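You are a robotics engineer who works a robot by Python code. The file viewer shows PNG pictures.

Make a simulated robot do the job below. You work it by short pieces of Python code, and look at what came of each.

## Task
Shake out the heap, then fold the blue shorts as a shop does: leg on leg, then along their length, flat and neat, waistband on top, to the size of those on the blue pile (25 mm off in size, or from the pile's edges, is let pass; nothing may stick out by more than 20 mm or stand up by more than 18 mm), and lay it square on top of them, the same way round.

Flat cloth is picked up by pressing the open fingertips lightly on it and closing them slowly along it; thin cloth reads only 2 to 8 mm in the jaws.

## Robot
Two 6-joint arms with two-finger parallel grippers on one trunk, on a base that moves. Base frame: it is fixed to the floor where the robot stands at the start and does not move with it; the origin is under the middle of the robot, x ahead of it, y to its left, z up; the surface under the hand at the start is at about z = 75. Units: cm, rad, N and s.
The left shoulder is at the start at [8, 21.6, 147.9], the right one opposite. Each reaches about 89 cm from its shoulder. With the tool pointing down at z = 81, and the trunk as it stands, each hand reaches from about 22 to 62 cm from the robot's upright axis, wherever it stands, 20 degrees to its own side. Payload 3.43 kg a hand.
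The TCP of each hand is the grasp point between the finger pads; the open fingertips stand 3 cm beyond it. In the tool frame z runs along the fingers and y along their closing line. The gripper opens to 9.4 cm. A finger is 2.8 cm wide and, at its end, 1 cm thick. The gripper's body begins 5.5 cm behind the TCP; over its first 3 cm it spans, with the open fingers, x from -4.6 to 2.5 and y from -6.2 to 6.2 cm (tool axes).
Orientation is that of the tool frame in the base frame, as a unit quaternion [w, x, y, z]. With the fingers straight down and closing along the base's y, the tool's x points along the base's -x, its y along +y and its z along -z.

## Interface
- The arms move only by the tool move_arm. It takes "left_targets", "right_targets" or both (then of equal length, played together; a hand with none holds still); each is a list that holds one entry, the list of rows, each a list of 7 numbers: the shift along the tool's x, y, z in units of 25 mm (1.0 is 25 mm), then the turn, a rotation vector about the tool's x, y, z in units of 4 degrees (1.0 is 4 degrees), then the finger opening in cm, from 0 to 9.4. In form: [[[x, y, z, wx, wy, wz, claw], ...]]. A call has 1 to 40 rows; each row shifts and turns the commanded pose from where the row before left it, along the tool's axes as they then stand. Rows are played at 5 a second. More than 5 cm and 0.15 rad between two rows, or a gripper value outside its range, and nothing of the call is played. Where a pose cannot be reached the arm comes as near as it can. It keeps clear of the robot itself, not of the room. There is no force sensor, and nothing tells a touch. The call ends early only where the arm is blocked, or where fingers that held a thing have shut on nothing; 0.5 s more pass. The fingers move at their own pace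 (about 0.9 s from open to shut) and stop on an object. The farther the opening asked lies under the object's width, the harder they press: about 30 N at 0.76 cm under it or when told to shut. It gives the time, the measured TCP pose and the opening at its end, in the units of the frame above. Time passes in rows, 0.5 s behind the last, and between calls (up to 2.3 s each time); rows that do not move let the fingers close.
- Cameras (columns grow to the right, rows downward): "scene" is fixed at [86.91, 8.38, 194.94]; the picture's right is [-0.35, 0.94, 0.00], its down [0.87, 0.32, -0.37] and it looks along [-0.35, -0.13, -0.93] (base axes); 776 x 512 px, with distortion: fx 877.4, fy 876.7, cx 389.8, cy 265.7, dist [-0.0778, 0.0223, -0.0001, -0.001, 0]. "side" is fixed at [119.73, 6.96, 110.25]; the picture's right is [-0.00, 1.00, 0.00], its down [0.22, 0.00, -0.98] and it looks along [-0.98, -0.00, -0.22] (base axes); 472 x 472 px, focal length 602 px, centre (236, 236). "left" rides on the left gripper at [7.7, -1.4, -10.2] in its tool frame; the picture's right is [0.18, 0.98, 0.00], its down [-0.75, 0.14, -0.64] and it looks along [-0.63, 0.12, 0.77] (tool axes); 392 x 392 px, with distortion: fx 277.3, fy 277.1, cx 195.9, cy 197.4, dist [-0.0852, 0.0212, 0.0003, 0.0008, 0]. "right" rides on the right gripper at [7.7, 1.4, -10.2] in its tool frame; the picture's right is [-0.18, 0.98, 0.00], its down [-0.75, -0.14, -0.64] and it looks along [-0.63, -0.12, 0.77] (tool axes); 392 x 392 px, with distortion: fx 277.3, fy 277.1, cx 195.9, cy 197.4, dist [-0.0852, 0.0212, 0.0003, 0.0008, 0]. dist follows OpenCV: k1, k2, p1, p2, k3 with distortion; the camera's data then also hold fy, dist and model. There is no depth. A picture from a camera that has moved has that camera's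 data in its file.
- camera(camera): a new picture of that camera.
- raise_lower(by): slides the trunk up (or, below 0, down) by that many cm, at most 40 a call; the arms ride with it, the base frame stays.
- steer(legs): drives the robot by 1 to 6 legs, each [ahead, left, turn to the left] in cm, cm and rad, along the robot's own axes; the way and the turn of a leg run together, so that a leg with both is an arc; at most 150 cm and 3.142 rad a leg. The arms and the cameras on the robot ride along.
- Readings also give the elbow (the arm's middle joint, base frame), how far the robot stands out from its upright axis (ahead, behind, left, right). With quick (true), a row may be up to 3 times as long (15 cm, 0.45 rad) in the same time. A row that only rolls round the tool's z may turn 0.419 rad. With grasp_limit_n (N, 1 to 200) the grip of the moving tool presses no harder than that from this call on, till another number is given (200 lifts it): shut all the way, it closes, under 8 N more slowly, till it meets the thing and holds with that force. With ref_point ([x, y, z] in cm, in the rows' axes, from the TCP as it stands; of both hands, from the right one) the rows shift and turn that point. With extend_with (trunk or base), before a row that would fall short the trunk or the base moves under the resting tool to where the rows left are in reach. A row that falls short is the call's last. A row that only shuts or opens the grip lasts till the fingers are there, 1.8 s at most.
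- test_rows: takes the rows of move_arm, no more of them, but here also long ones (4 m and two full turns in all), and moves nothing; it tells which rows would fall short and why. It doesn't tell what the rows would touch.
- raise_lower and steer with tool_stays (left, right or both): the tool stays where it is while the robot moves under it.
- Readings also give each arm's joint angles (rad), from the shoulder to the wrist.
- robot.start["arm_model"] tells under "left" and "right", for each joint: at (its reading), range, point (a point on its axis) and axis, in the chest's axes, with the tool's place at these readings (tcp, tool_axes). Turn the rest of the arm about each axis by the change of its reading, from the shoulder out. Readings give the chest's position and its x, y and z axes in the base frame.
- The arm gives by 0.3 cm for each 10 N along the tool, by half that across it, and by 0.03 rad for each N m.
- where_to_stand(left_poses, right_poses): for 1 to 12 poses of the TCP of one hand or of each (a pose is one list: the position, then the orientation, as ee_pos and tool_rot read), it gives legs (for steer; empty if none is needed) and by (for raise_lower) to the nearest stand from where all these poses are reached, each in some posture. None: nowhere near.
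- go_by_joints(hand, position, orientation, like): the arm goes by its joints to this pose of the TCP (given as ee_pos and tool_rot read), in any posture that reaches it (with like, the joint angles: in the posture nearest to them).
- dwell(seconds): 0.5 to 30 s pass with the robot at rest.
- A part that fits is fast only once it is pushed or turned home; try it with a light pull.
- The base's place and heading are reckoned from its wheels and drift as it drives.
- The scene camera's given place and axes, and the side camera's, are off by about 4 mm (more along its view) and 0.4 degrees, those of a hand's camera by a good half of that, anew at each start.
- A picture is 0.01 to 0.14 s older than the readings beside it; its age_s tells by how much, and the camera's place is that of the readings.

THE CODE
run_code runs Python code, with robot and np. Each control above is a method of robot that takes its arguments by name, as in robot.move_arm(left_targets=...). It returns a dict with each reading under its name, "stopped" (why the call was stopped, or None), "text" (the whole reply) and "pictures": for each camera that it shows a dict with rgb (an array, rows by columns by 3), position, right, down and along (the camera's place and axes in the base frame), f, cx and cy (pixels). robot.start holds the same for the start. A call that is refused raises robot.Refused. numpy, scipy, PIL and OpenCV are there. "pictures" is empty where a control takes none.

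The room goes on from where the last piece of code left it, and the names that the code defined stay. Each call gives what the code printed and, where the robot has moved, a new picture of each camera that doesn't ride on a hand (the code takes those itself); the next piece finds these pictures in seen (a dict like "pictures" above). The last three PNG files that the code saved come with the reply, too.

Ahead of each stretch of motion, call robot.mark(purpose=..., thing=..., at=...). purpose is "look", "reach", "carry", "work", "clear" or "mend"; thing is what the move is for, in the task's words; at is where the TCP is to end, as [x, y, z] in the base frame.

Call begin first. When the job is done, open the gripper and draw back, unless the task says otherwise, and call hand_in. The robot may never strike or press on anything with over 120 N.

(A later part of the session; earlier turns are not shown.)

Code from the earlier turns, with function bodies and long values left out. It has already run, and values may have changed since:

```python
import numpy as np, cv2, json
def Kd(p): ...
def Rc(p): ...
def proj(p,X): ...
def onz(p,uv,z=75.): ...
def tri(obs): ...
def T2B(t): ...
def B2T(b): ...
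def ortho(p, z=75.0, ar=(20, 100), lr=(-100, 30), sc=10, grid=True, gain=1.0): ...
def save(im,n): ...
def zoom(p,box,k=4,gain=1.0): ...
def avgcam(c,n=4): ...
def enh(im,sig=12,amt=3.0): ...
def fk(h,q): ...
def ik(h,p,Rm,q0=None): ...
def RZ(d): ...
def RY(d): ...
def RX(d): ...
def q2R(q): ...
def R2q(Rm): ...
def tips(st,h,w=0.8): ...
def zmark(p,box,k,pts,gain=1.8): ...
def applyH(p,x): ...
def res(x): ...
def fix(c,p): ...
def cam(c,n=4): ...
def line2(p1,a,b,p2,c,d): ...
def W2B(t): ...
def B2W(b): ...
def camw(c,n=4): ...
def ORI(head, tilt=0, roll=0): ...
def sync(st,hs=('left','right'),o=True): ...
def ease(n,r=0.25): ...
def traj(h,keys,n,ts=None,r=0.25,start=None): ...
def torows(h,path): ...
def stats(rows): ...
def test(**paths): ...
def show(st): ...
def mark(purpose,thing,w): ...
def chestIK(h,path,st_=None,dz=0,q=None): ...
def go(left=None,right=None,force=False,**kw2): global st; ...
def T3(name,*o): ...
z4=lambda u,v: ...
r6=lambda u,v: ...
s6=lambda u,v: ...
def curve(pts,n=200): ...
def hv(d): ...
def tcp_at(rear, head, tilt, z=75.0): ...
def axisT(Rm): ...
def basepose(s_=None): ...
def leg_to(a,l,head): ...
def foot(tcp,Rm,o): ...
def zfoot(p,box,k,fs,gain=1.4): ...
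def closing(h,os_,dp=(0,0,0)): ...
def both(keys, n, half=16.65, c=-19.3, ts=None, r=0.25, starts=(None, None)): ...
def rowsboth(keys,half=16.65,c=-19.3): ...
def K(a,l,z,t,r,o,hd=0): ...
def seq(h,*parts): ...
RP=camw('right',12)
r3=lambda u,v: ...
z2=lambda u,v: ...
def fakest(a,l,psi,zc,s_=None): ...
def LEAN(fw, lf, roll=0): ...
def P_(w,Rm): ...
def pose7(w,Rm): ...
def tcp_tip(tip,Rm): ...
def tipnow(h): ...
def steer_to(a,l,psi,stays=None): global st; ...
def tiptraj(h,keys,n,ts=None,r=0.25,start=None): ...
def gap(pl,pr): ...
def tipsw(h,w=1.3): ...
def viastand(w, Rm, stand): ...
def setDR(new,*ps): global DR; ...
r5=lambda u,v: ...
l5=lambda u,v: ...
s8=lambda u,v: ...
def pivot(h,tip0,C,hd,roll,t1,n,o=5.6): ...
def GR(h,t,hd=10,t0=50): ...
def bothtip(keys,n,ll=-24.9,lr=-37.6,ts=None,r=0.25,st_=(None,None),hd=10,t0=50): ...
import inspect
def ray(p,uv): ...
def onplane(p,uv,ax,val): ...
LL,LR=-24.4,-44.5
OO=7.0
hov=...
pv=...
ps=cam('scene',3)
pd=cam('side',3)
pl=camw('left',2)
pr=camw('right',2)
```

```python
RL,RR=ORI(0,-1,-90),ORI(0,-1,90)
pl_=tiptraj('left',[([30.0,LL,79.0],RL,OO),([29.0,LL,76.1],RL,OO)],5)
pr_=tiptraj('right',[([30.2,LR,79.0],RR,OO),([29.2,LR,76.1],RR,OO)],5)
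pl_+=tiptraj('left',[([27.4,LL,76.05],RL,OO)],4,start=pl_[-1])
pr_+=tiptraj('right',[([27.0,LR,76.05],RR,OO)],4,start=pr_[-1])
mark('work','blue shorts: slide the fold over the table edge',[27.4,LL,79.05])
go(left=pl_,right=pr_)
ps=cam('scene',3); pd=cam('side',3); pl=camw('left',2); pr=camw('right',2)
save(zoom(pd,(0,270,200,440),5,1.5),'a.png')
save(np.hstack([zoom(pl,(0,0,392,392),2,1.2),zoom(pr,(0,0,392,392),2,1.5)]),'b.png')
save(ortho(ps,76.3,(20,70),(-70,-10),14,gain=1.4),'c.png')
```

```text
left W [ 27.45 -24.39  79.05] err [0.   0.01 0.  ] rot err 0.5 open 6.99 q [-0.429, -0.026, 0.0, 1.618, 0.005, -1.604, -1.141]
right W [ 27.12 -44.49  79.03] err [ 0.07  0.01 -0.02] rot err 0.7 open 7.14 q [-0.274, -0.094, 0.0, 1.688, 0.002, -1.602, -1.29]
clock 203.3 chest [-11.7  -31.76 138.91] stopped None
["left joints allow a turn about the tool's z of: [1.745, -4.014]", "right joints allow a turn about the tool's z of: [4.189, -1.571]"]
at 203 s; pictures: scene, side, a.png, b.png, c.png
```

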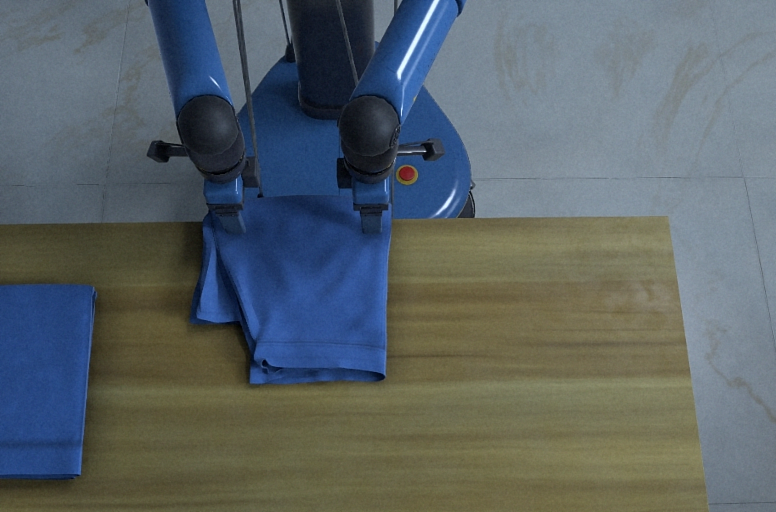

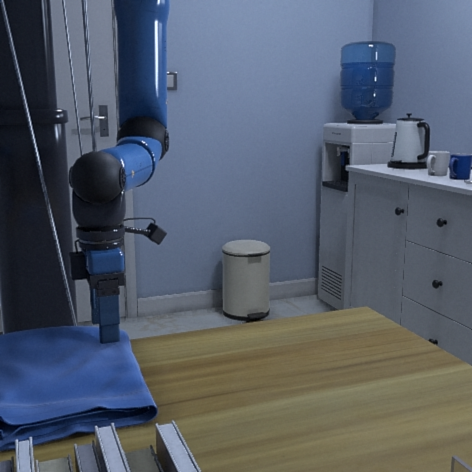

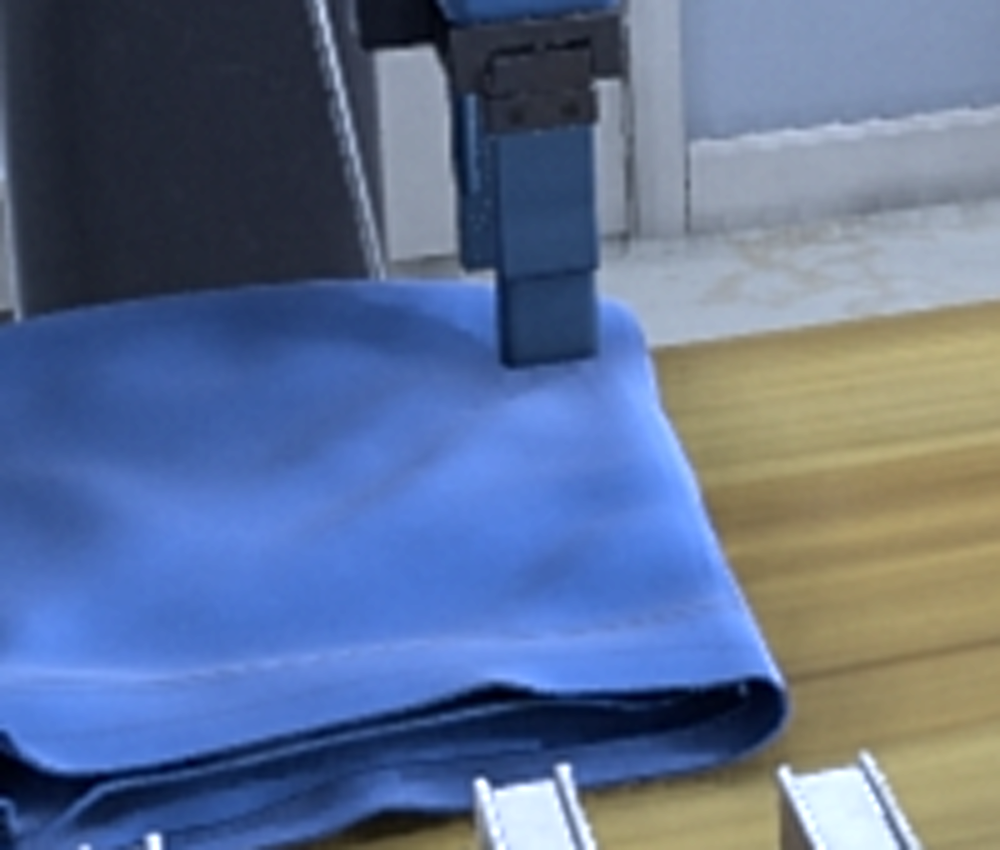

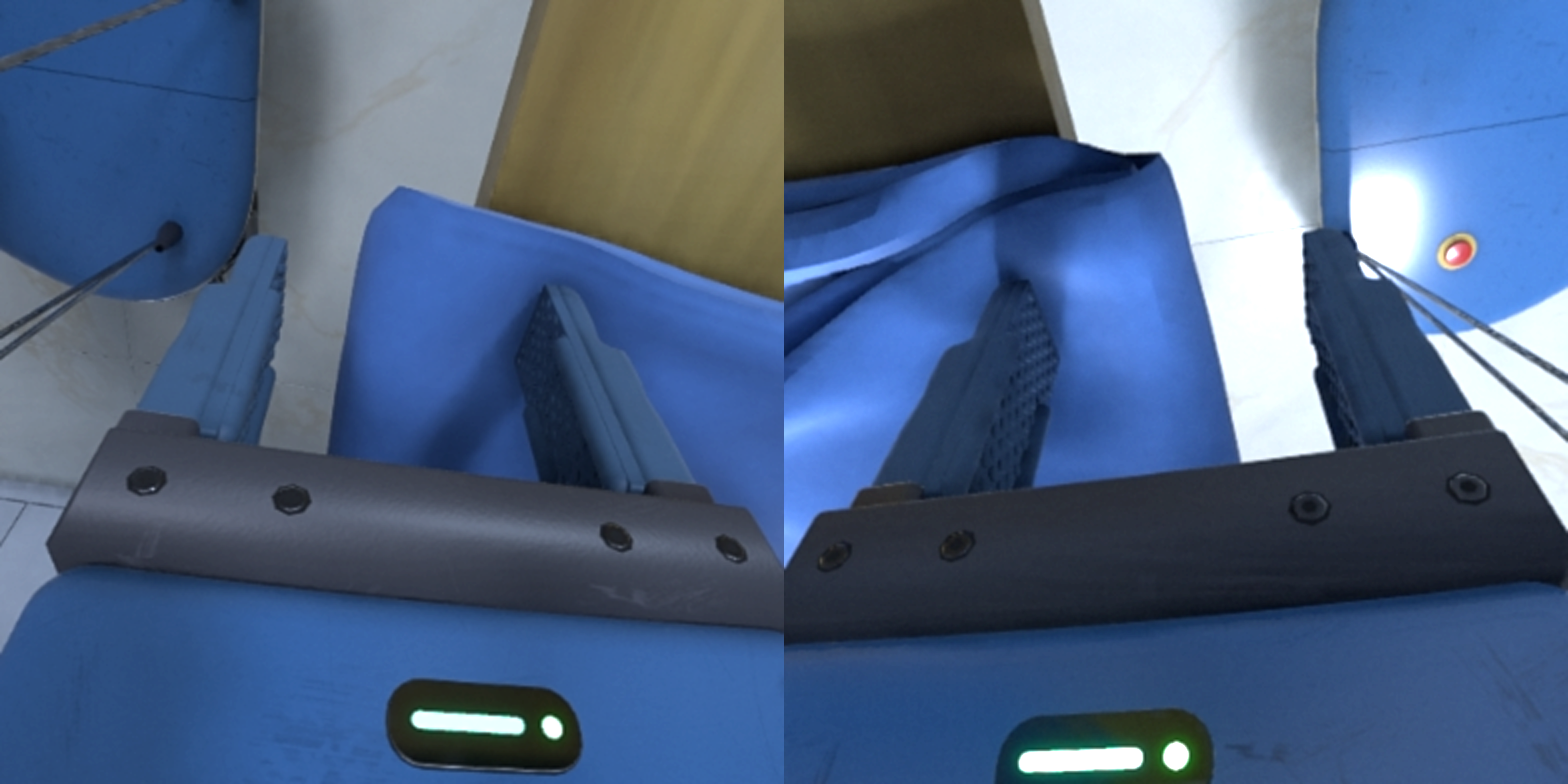

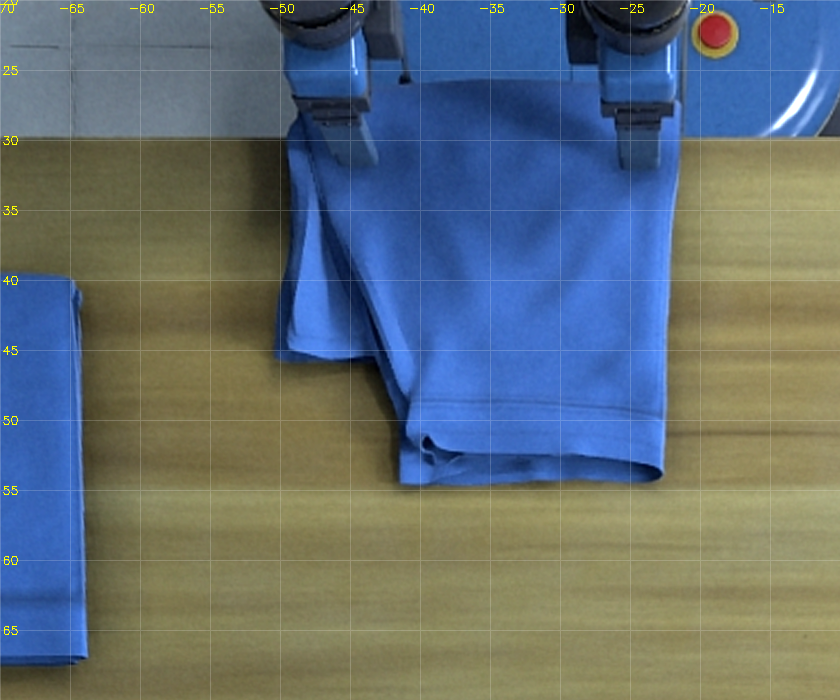

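```python
TG=54
pvl=pivot('left',[27.4,LL,76.05],[28.9,LL,76.15],0,-90,TG,11,OO)
pvr=pivot('right',[27.0,LR,76.05],[28.7,LR,76.15],0,90,TG,11,OO)
print(stats(torows('left',pvl)),stats(torows('right',pvr)))
for p_ in (pvl,):
    for q,Rm,o in p_[::2]:
        t=q+3*Rm[:,2]; y=Rm[:,1]; 
        print(B2W(t+y*o/2),B2W(t-y*o/2))
mark('reach','blue shorts: grip the length fold',B2W(pvl[-1][0]))
go(left=pvl,right=pvr)
ps=cam('scene',3); pd=cam('side',3); pl=camw('left',2); pr=camw('right',2)
save(np.hstack([zoom(pl,(0,0,392,392),2,1.2),zoom(pr,(0,0,392,392),2,1.5)]),'b.png')
save(ortho(ps,76.3,(15,65),(-70,-10),14,gain=1.4),'c.png')
```

```text
(np.float64(0.25), np.float64(0.107)) (np.float64(0.24), np.float64(0.107))
[ 30.9  -24.4   76.29] [ 23.9  -24.4   76.12]
[ 30.9  -24.4   76.92] [ 24.03 -24.4   75.57]
[ 30.91 -24.4   77.58] [ 24.49 -24.4   74.8 ]
[ 30.93 -24.4   78.17] [ 25.24 -24.4   74.08]
[ 30.94 -24.4   78.7 ] [ 26.22 -24.4   73.54]
[ 30.96 -24.4   78.98] [ 26.84 -24.4   73.32]
left W [ 26.48 -24.45  77.86] err [ 0.01 -0.05 -0.05] rot err 0.2 open 6.99 q [-0.813, -0.353, 0.0, 1.595, -1.0, -0.773, -0.176]
right W [ 26.26 -44.49  77.8 ] err [-0.02  0.01 -0.11] rot err 0.3 open 7.11 q [-0.586, -0.449, 0.0, 1.655, -0.974, -0.581, -0.307]
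clock 205.9 chest [-11.68 -31.77 138.91] stopped None
["left joints allow a turn about the tool's z of: [2.793, -3.142]", "right joints allow a turn about the tool's z of: [3.316, -2.618]"]
at 206 s; pictures: scene, side, b.png, c.png
```

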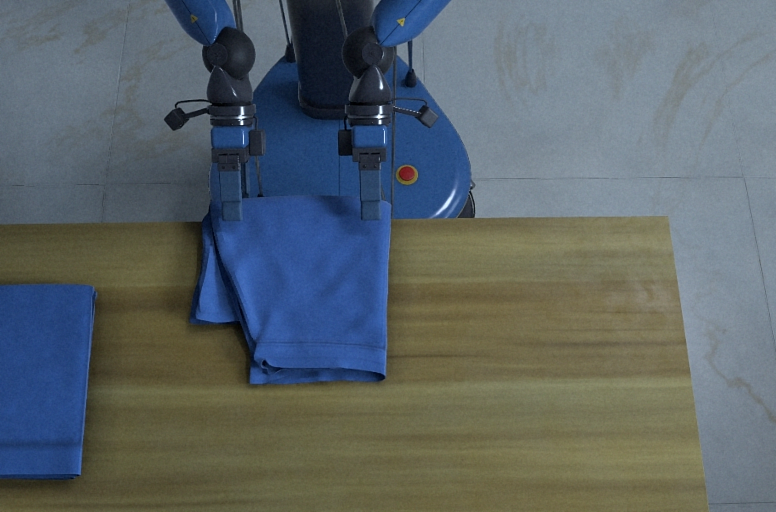

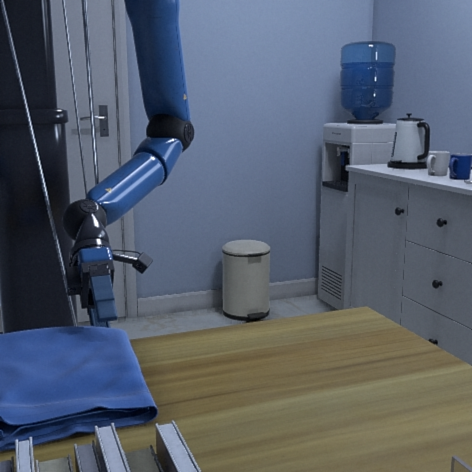

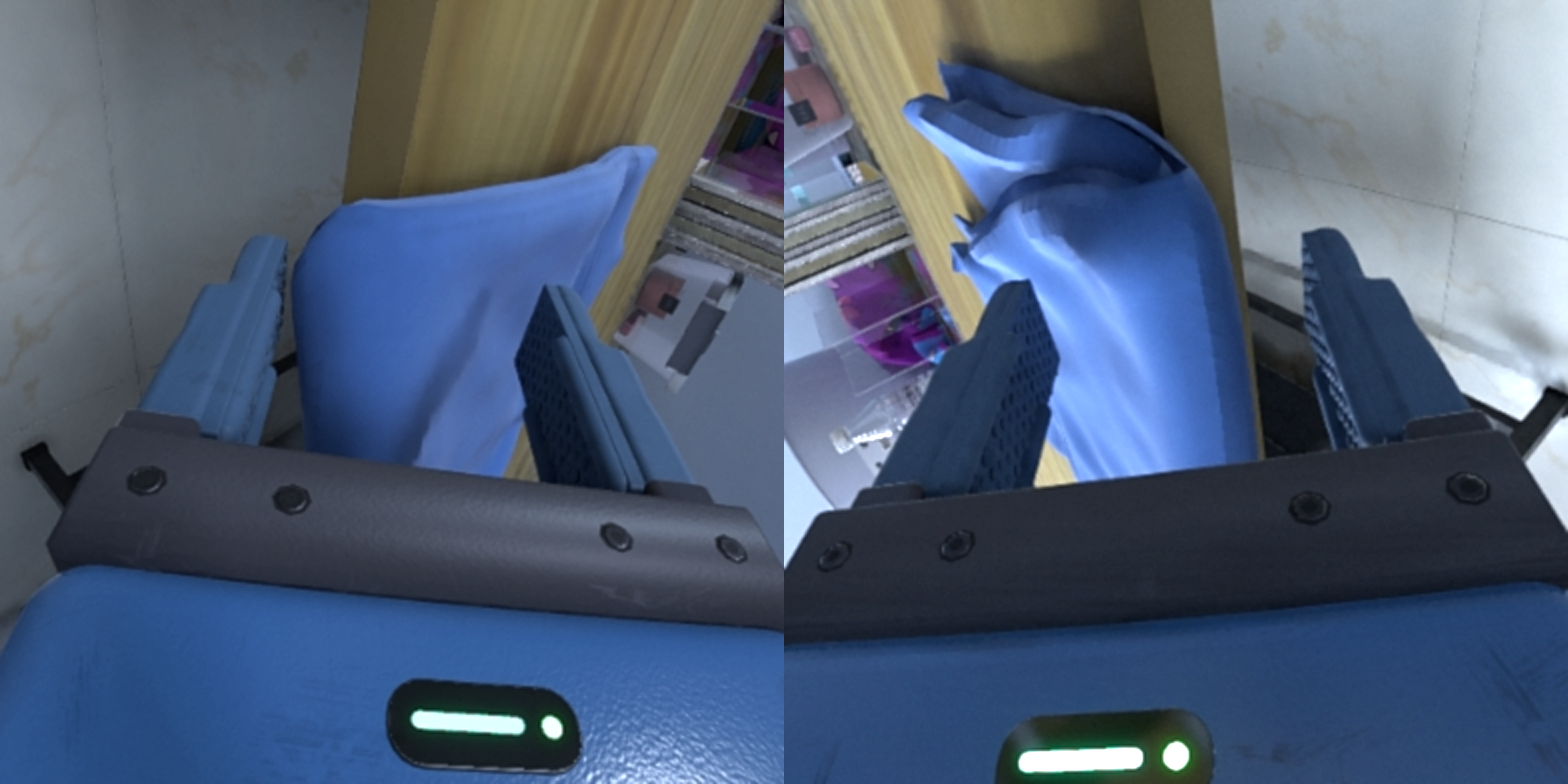

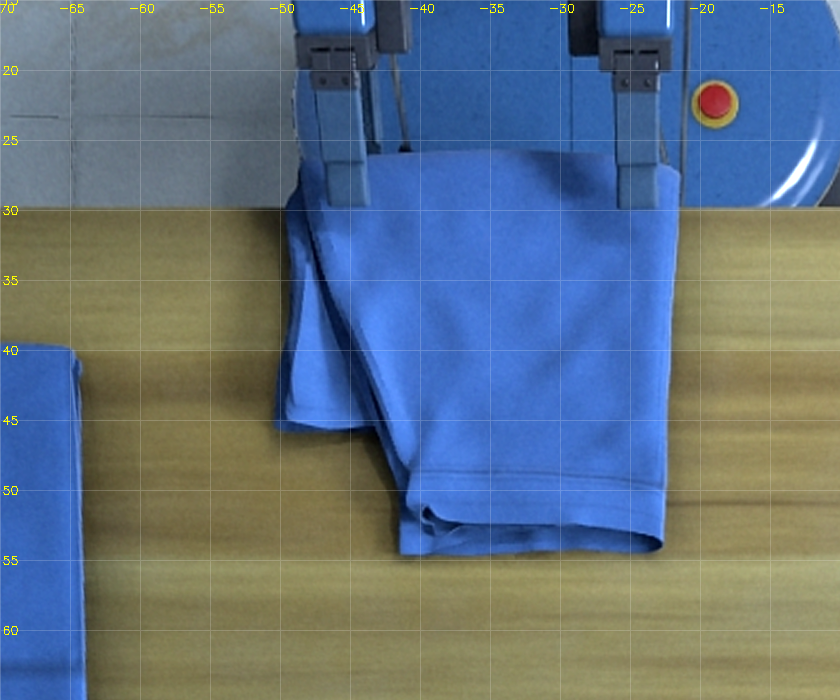

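```python
S31,D31,L31,R31=ps,pd,pl,pr
T3('upper leg hem corner',(ps,[199.5,317]),(pr,[61,54]))
T3('lower leg hem corner',(ps,[190,322]),(pr,[78,32]))
go(left=closing('left',[5.5,4.2,3.0,2.0,0.0]),right=closing('right',[5.5,4.2,3.0,2.0,0.0]))
ps=cam('scene',3); pd=cam('side',3); pl=camw('left',2); pr=camw('right',2)
save(zoom(pd,(0,270,200,440),5,1.5),'a.png')
save(np.hstack([zoom(pl,(0,0,392,392),2,1.2),zoom(pr,(0,0,392,392),2,1.5)]),'b.png')
save(ortho(ps,76.3,(15,65),(-70,-10),14,gain=1.4),'c.png')
```

```text
upper leg hem corner [ 45.17 -48.92  77.35] [0.17, 0.17]
lower leg hem corner [ 45.21 -50.41  75.29] [0.11, 0.11]
left W [ 26.48 -24.45  77.87] err [ 0.01 -0.05 -0.04] rot err 0.1 open 1.06 q [-0.813, -0.353, 0.0, 1.597, -1.0, -0.771, -0.178]
right W [ 26.24 -44.5   77.83] err [-0.03  0.   -0.08] rot err 0.3 open 1.22 q [-0.585, -0.45, 0.0, 1.653, -0.979, -0.578, -0.302]
clock 209.9 chest [-11.69 -31.77 138.91] stopped None
["left joints allow a turn about the tool's z of: [2.793, -3.142]", "right joints allow a turn about the tool's z of: [3.316, -2.618]"]
at 210 s; pictures: scene, side, a.png, b.png, c.png
```

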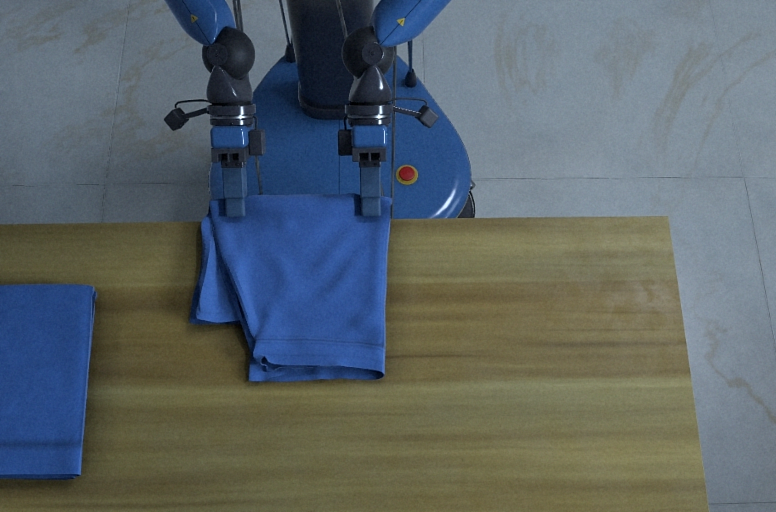

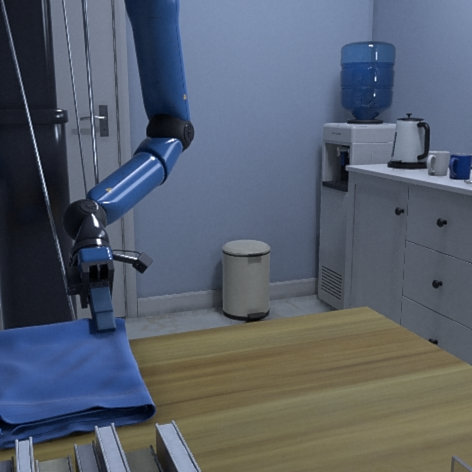

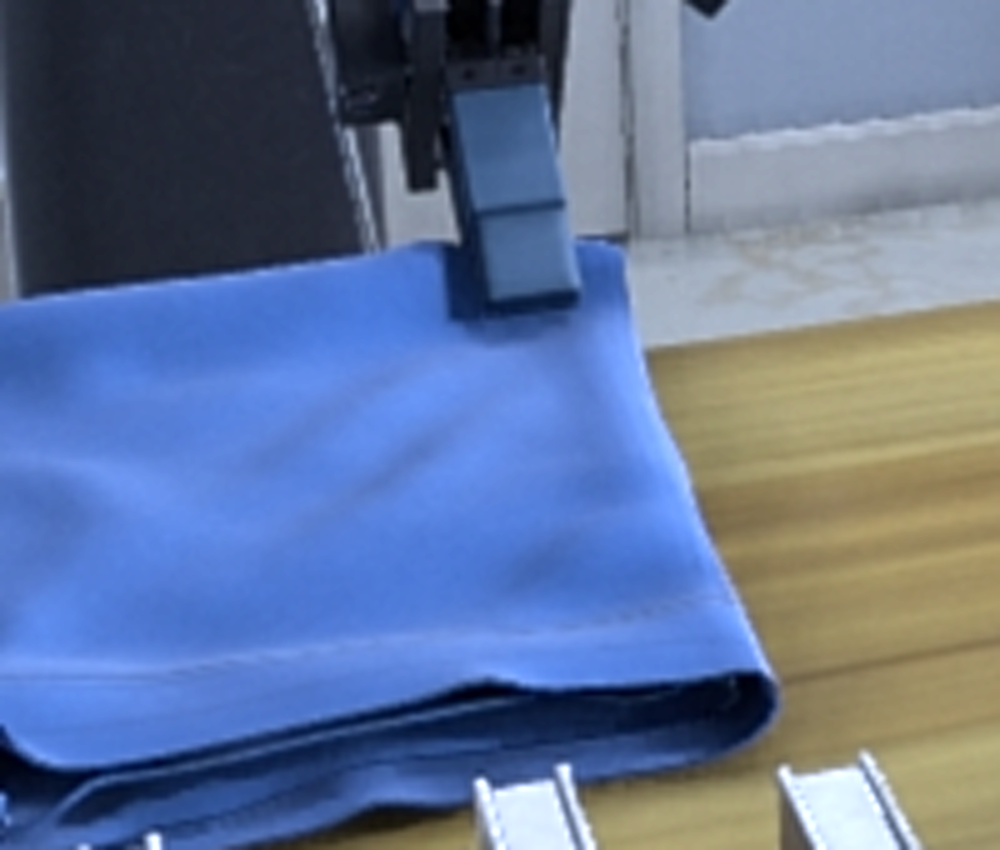

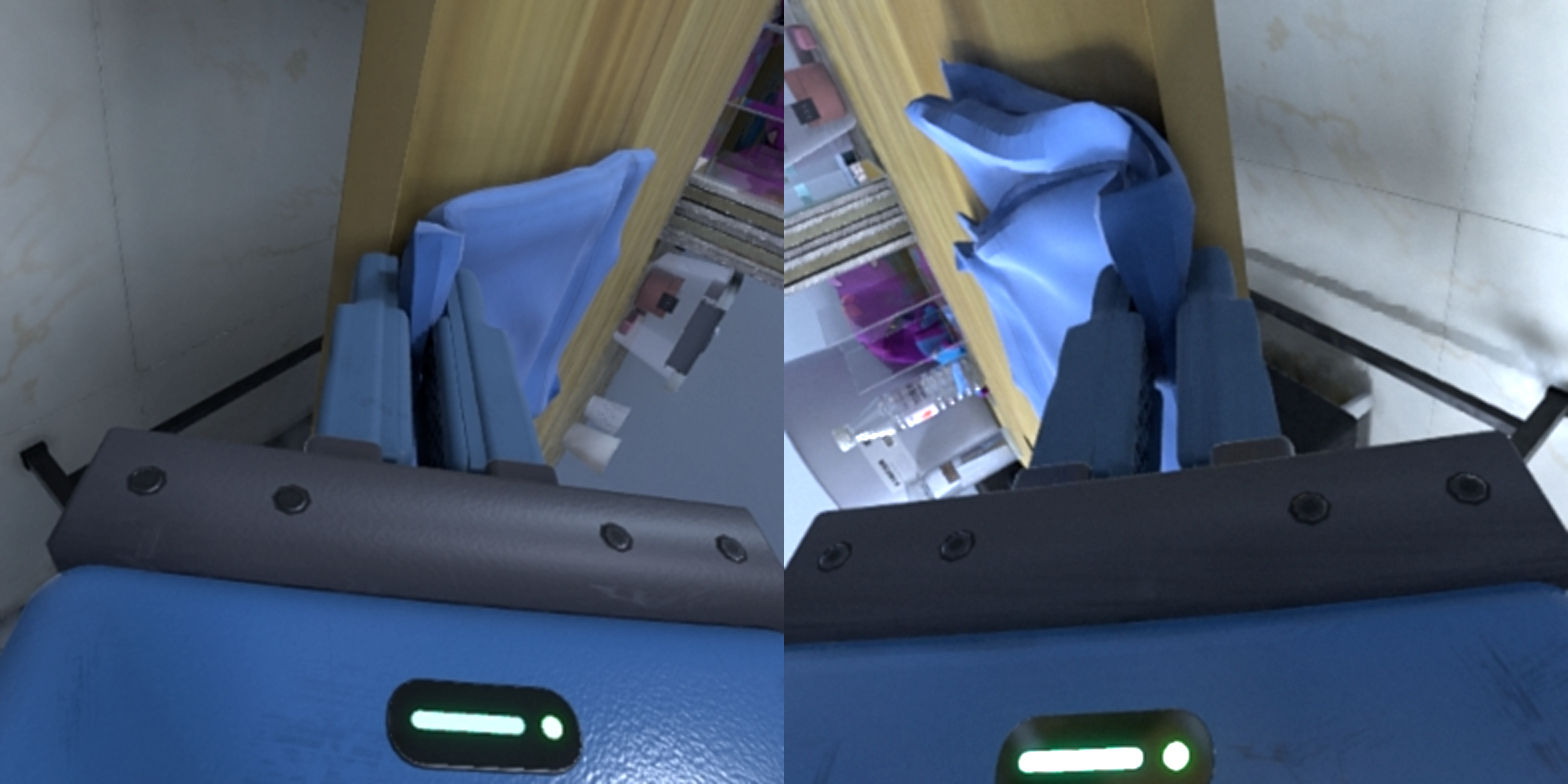

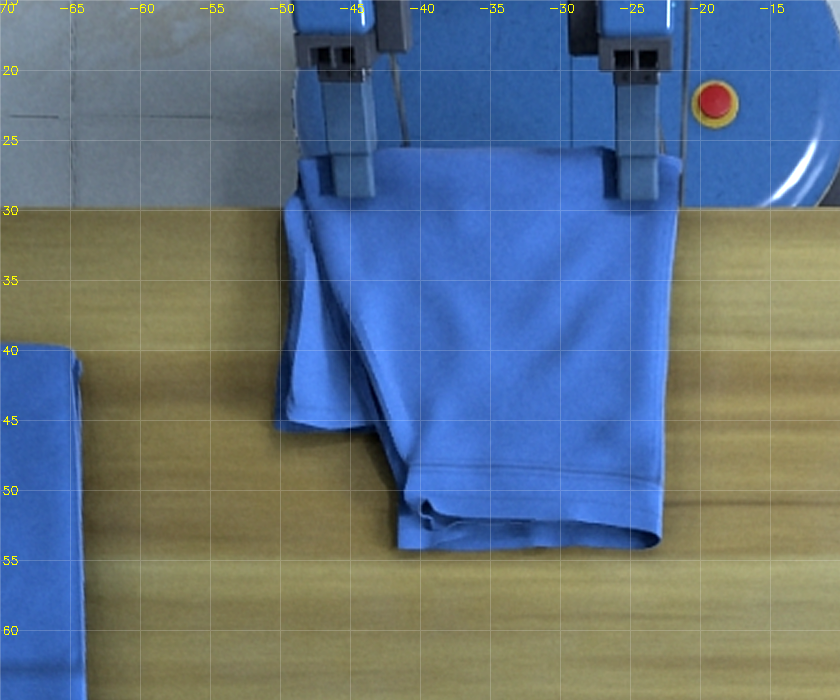

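```python
def both2(keys,n,ll,lr,ts=None,r=0.25,st_=(None,None),da=0.0,hd=0):
    a_=tiptraj('left',[([a,ll,z],ORI(hd,t,-90),o) for a,z,t,o in keys],n,ts,r,st_[0])
    b_=tiptraj('right',[([a+da,lr,z],ORI(hd,t,90),o) for a,z,t,o in keys],n,ts,r,st_[1])
    return a_,b_
up=both2([(31.5,83,50,0),(40,95,42,0),(50,104.5,36,0),(60,107,34,0),(68,107,34,0)],26,LL,LR,da=-0.1)
dn=both2([(70,101,36,0),(62,92,42,0),(52,82,54,0),(42.8,79.3,58,0)],20,LL,LR,st_=(up[0][-1],up[1][-1]))
for i,h in enumerate(('left','right')):
    print(chestIK(h,up[i]+dn[i])[[0,5,10,15,20,25,28,32,36,40,45]])
test(left=up[0],right=up[1])
```

```text
[[-0.8  -0.36  1.63 -0.96 -0.78 -0.24  0.  ]
 [-0.66 -0.34  1.92 -0.61 -0.94 -0.71  0.  ]
 [-0.47 -0.07  2.07 -0.32 -1.34 -1.13  0.  ]
 [-0.35  0.31  1.95 -0.21 -1.65 -1.3   0.  ]
 [-0.27  0.65  1.49 -0.15 -1.57 -1.35  0.  ]
 [-0.24  0.85  1.11 -0.13 -1.39 -1.35  0.  ]
 [-0.24  0.86  0.96 -0.14 -1.23 -1.33  0.  ]
 [-0.26  0.65  1.08 -0.18 -1.06 -1.28  0.  ]
 [-0.31  0.34  1.29 -0.29 -0.86 -1.16  0.  ]
 [-0.39  0.1   1.33 -0.58 -0.59 -0.84  0.  ]
 [-0.49 -0.1   1.44 -0.85 -0.56 -0.52  0.  ]]
[[-0.57 -0.45  1.69 -0.91 -0.59 -0.39  0.  ]
 [-0.45 -0.42  1.97 -0.47 -0.81 -0.92  0.  ]
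 [-0.3  -0.14  2.14 -0.21 -1.3  -1.28  0.  ]
 [-0.22  0.27  2.01 -0.13 -1.66 -1.4   0.  ]
 [-0.16  0.62  1.56 -0.09 -1.59 -1.43  0.  ]
 [-0.14  0.8   1.2  -0.08 -1.42 -1.43  0.  ]
 [-0.14  0.82  1.05 -0.09 -1.26 -1.42  0.  ]
 [-0.15  0.61  1.16 -0.11 -1.08 -1.39  0.  ]
 [-0.19  0.29  1.36 -0.19 -0.85 -1.32  0.  ]
 [-0.24  0.04  1.39 -0.4  -0.53 -1.08  0.  ]
 [-0.32 -0.16  1.5  -0.68 -0.44 -0.77  0.  ]]
left_targets 26 (np.float64(2.75), np.float64(0.024))
right_targets 26 (np.float64(2.75), np.float64(0.024))
every row is in reach
at 210 s; pictures: scene, side
```

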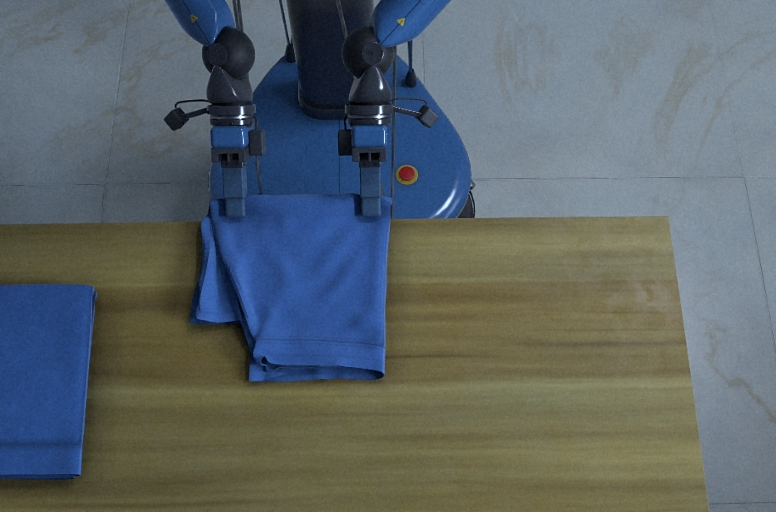

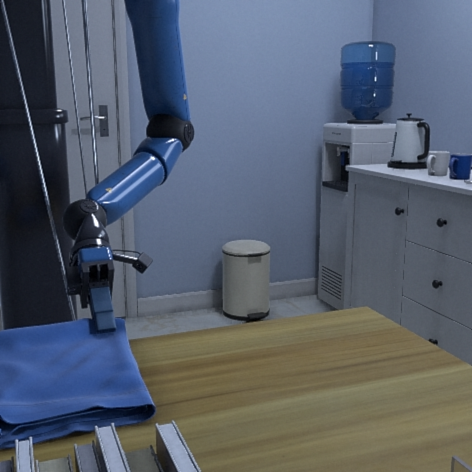

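```python
mark('carry','blue shorts: lift to carry to the blue pile',B2W(up[0][-1][0]))
go(left=up[0],right=up[1])
ps=cam('scene',3); pd=cam('side',3); pl=camw('left',2); pr=camw('right',2)
S32,D32,L32,R32=ps,pd,pl,pr
save(np.hstack([zoom(pl,(0,0,392,392),2,1.2),zoom(pr,(0,0,392,392),2,1.5)]),'b.png')
```

```text
left W [ 66.36 -24.37 109.42] err [ 0.04  0.03 -0.07] rot err 0.3 open 1.03 q [-0.244, 0.843, 0.0, 1.124, -0.14, -1.388, -1.346]
right W [ 66.24 -44.58 109.28] err [ 0.02 -0.08 -0.21] rot err 0.3 open 0.99 q [-0.145, 0.798, 0.0, 1.21, -0.086, -1.415, -1.431]
clock 215.6 chest [-11.58 -31.77 138.91] stopped None
["left joints allow a turn about the tool's z of: [1.571, -4.363]", "right joints allow a turn about the tool's z of: [4.363, -1.571]"]
at 217 s; pictures: scene, side, b.png
```

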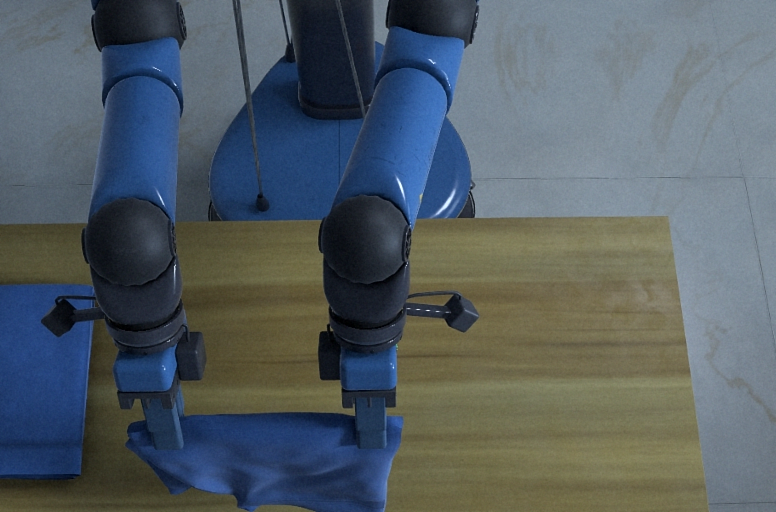

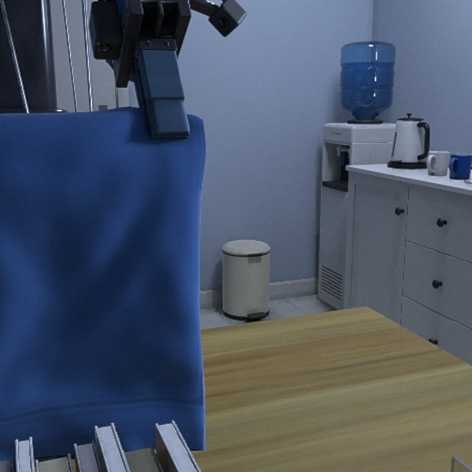

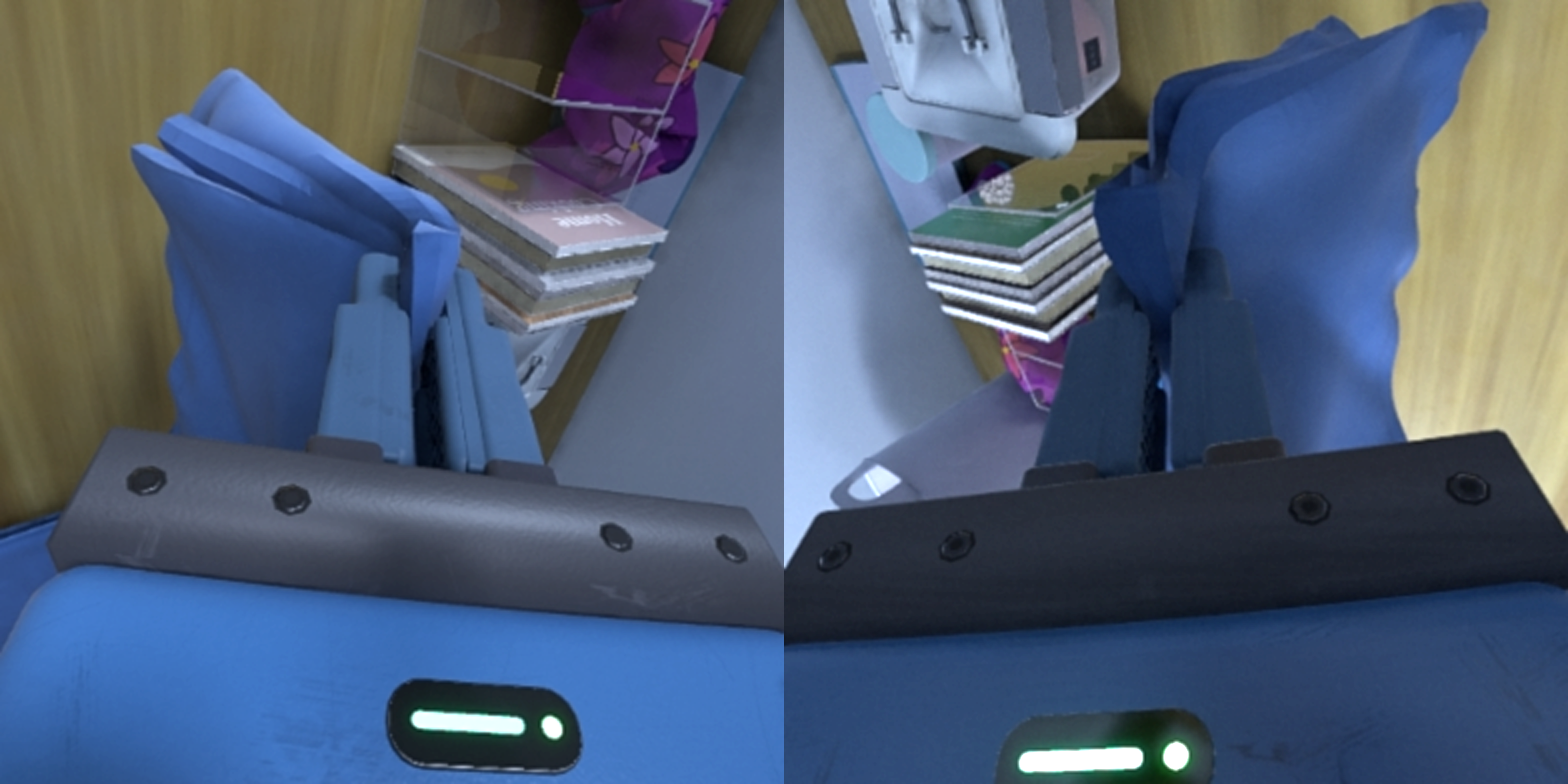

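```python
T3('band lower corner',(pd,[205,449]),(pl,[116,34]))
print(onplane(pd,[[205,449]],1,-22.3))
print('toaster foot',onplane(pr,[[168,45],[150,60]],2,75))
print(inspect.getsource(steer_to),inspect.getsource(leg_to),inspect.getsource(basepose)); print(basepose(), leg_to(-11.6,-74.0,0))
save(ortho(pr,75,(55,110),(-100,-20),10,gain=1.3),'a.png')
```

```text
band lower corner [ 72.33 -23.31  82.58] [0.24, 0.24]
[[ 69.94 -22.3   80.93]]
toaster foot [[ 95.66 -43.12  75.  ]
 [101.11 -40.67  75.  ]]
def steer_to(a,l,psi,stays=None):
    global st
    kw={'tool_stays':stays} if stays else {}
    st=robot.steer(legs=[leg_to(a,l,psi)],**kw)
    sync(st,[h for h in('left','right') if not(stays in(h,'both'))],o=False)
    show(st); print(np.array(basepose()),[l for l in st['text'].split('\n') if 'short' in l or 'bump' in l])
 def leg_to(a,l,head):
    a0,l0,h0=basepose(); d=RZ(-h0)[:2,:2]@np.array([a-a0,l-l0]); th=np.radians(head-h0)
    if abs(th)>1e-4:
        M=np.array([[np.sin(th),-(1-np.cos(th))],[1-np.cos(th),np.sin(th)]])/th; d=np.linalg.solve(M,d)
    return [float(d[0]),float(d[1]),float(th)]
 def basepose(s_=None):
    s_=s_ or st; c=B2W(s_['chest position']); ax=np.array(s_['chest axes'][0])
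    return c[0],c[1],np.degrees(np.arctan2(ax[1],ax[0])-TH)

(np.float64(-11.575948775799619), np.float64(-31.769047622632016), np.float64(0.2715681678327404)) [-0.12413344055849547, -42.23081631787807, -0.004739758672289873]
at 217 s; pictures: a.png
```

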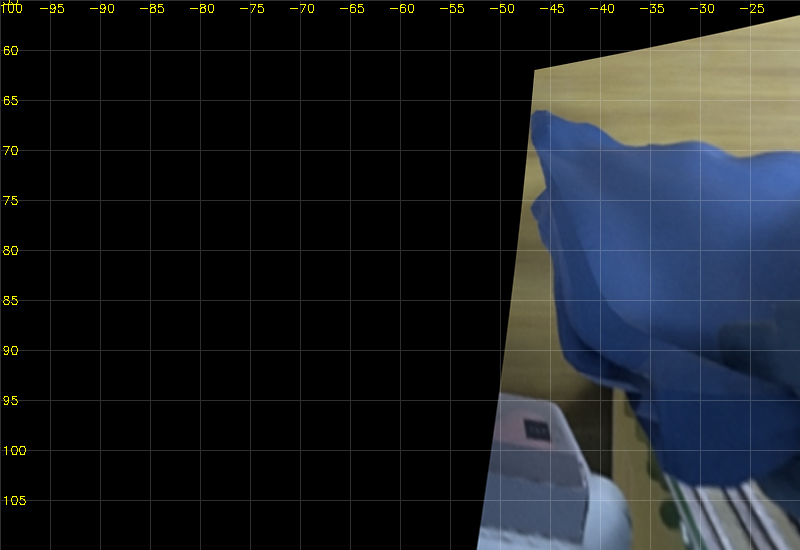

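```python
save(np.hstack([zoom(RP,(0,0,392,392),2,1.3),zoom(R31,(0,0,392,392),2,1.3)]),'a.png')
save(ortho(RP,76.5,(25,110),(-110,-40),11,gain=1.4),'b.png')
print(B2T(RP['position']))
```

```text
[ 54.28 -43.04 111.58]
at 217 s; pictures: a.png, b.png
```

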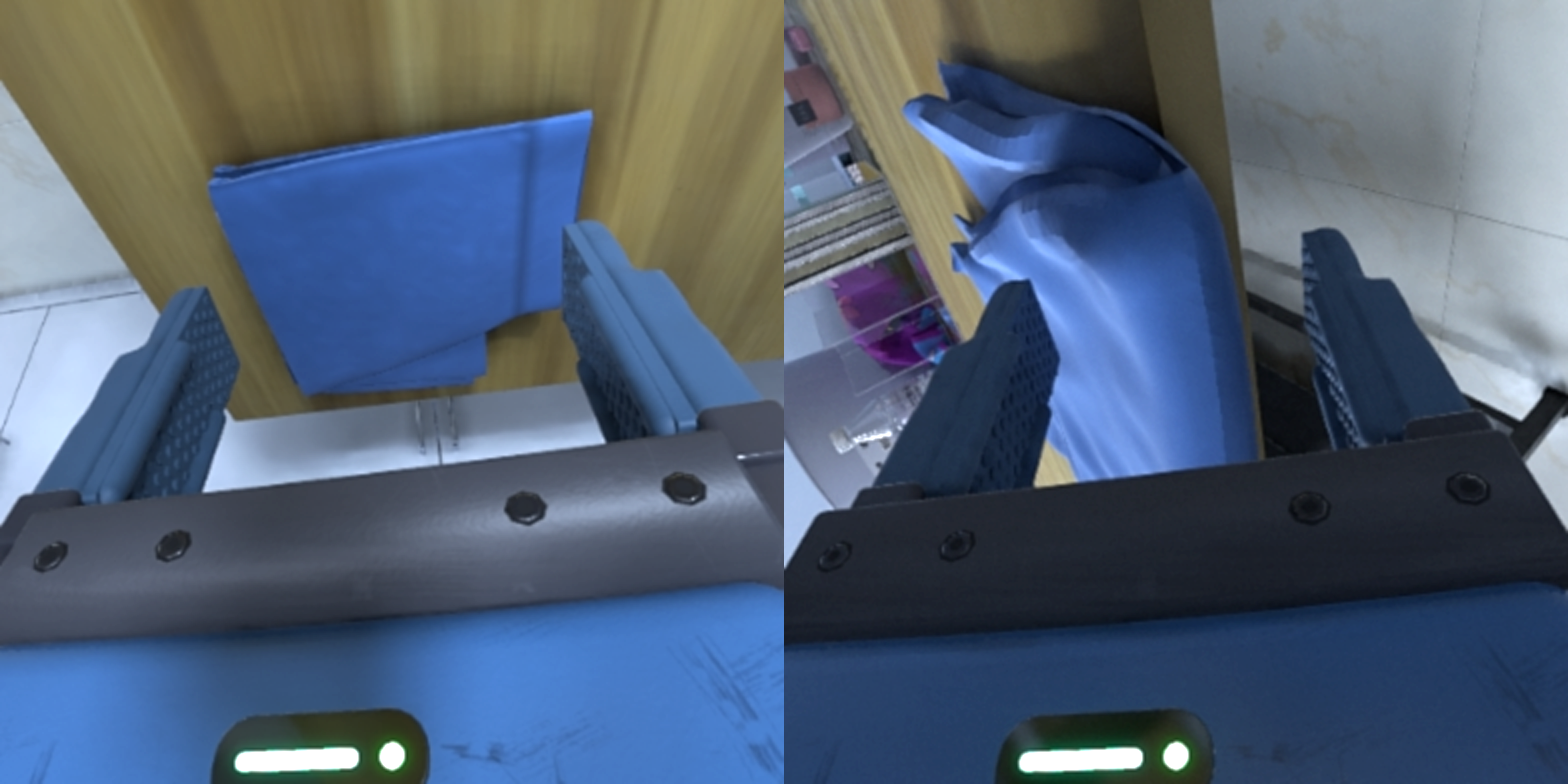

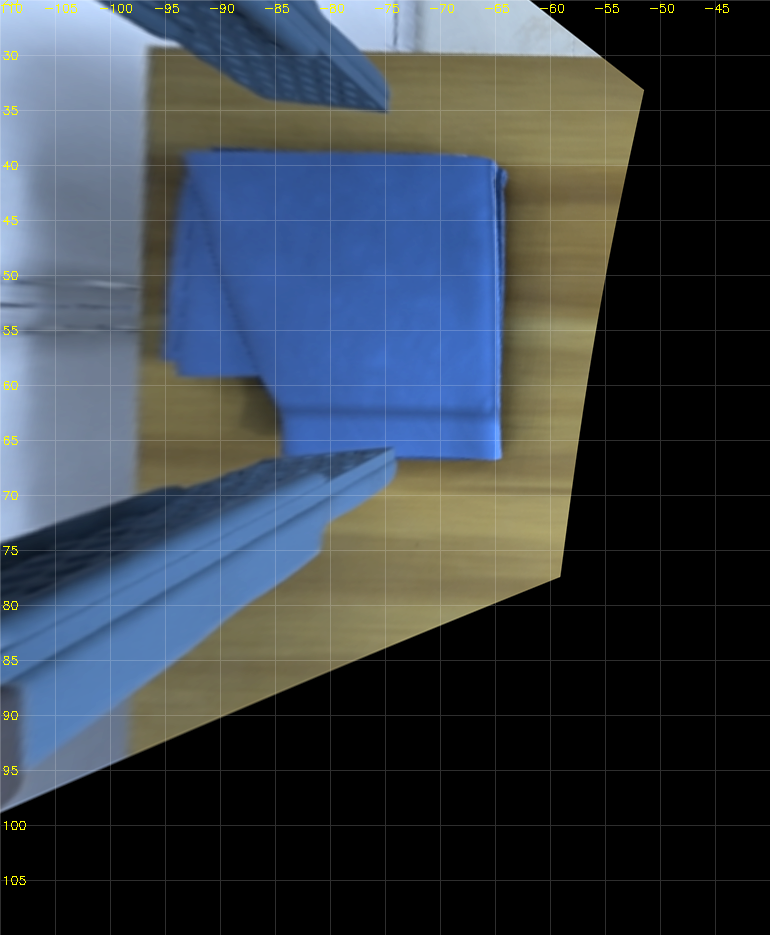

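```python
mark('carry','blue shorts: to the blue pile',[66.3,-66.6,109.5])
st=robot.steer(legs=[[0.2,-42.2,0.0]])
sync(st,o=False); show(st); print(np.array(basepose()),[l for l in st['text'].split('\n') if 'short' in l or 'bump' in l])
ps=cam('scene',3); pl=camw('left',3); pr=camw('right',3)
S33,L33,R33=ps,pl,pr
save(np.hstack([zoom(pl,(0,0,392,392),2,1.2),zoom(pr,(0,0,392,392),2,1.5)]),'b.png')
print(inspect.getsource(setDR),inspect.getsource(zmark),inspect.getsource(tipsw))
```

```text
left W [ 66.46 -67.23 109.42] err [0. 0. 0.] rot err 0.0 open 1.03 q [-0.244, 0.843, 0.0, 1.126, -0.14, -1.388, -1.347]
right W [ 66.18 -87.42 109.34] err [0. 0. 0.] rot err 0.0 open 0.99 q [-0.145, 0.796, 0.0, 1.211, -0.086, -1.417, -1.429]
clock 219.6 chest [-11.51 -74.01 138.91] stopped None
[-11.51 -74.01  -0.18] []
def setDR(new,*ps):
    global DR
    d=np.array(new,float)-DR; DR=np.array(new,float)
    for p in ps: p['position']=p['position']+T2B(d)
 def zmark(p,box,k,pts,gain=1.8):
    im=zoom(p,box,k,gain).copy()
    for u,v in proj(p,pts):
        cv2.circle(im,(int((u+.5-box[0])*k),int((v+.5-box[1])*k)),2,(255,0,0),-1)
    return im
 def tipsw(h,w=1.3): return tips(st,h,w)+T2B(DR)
at 220 s; pictures: scene, side, b.png
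```

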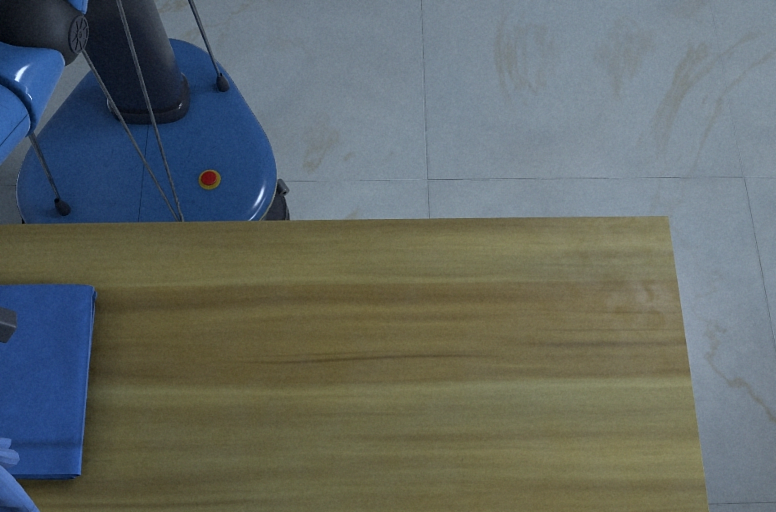

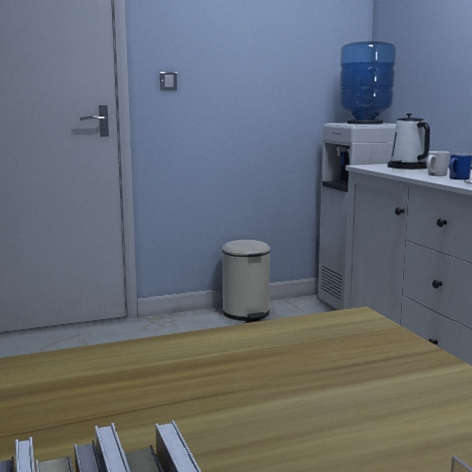

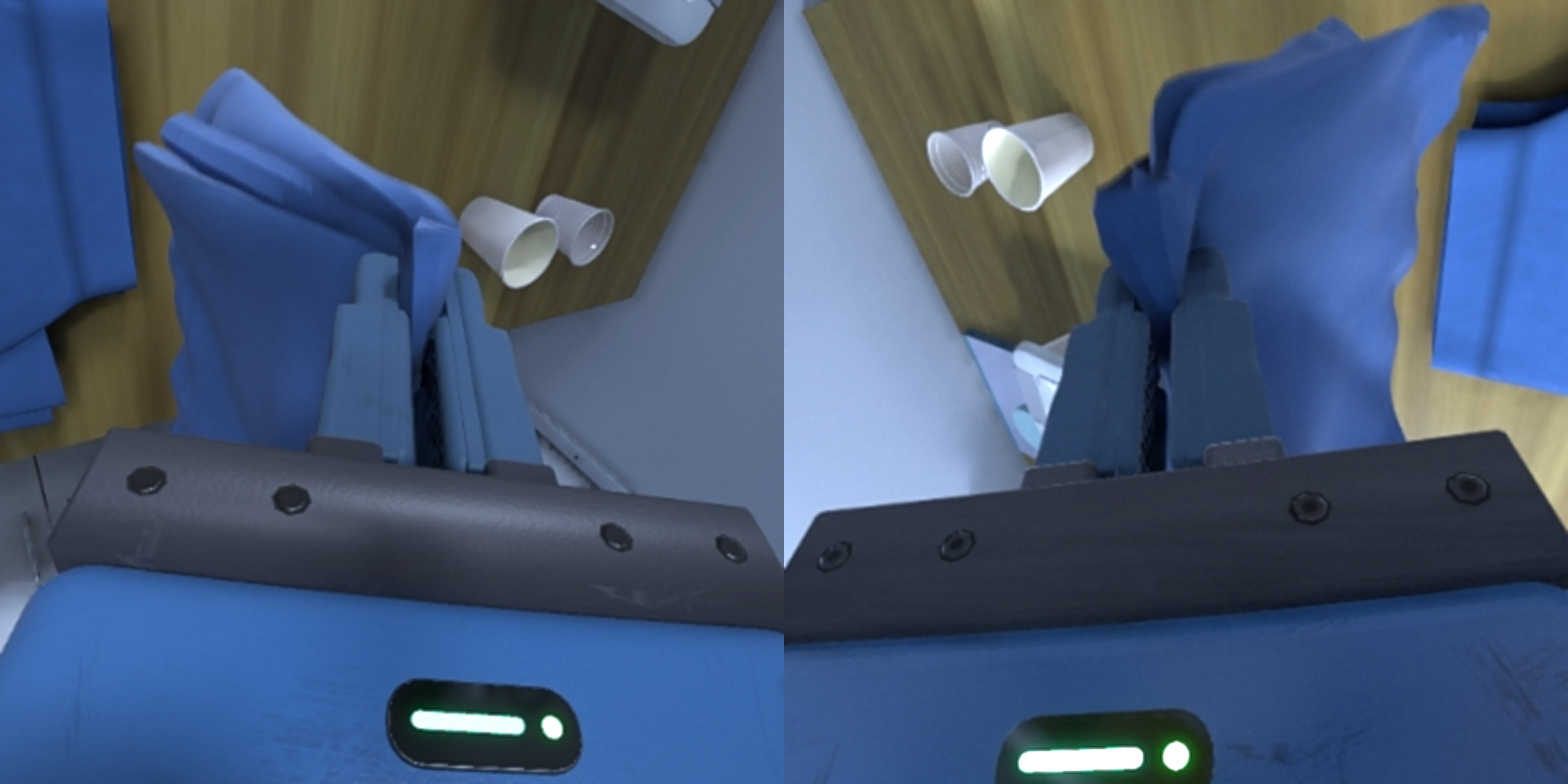

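```python
T3('far right corner',(pl,[68,143.5]),(pr,[338,64.5]))
for z in (76,76.5,77):
    print(z,'far-left corner: right cam',onplane(pr,[[324.3,183.5]],2,z),' scene',onplane(ps,[[80.4,474.5]],2,z))
print('cup foot',onplane(pl,[[231,108]],2,75),onplane(pr,[[154.5,72]],2,75))
save(np.hstack([ortho(pl,76.3,(50,80),(-102,-58),18,gain=1.4),ortho(pr,76.3,(50,80),(-102,-58),18,gain=1.4)]),'a.png')
save(ortho(ps,76.3,(50,80),(-102,-58),18,gain=1.4),'b.png')
# base marker: red stop button before / after
def red(p):
    im=p['rgb'].astype(float); m=(im[...,0]>120)&(im[...,1]<60)&(im[...,2]<70); ys,xs=np.nonzero(m); return xs.mean(),ys.mean()
print(red(S32),red(S33))
for z in (20,25,30): print(z,onplane(S33,[red(S33)],2,z)-onplane(S32,[red(S32)],2,z))
```

```text
far right corner [ 66.65 -83.27  77.36] [0.18, 0.18]
76 far-left corner: right cam [[ 66.85 -63.04  76.  ]]  scene [[ 66.88 -63.85  76.  ]]
76.5 far-left corner: right cam [[ 66.75 -63.44  76.5 ]]  scene [[ 66.95 -63.68  76.5 ]]
77 far-left corner: right cam [[ 66.66 -63.83  77.  ]]  scene [[ 67.03 -63.51  77.  ]]
cup foot [[101.49 -81.64  75.  ]] [[100.78 -81.68  75.  ]]
code96:10: RuntimeWarning: Mean of empty slice.
  im=p['rgb'].astype(float); m=(im[...,0]>120)&(im[...,1]<60)&(im[...,2]<70); ys,xs=np.nonzero(m); return xs.mean(),ys.mean()
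numpy/_core/_methods.py:144: RuntimeWarning: invalid value encountered in scalar divide
  ret = ret.dtype.type(ret / rcount)
(np.float64(nan), np.float64(nan)) (np.float64(nan), np.float64(nan))
20 [[nan nan nan]]
25 [[nan nan nan]]
30 [[nan nan nan]]
at 220 s; pictures: a.png, b.png
```

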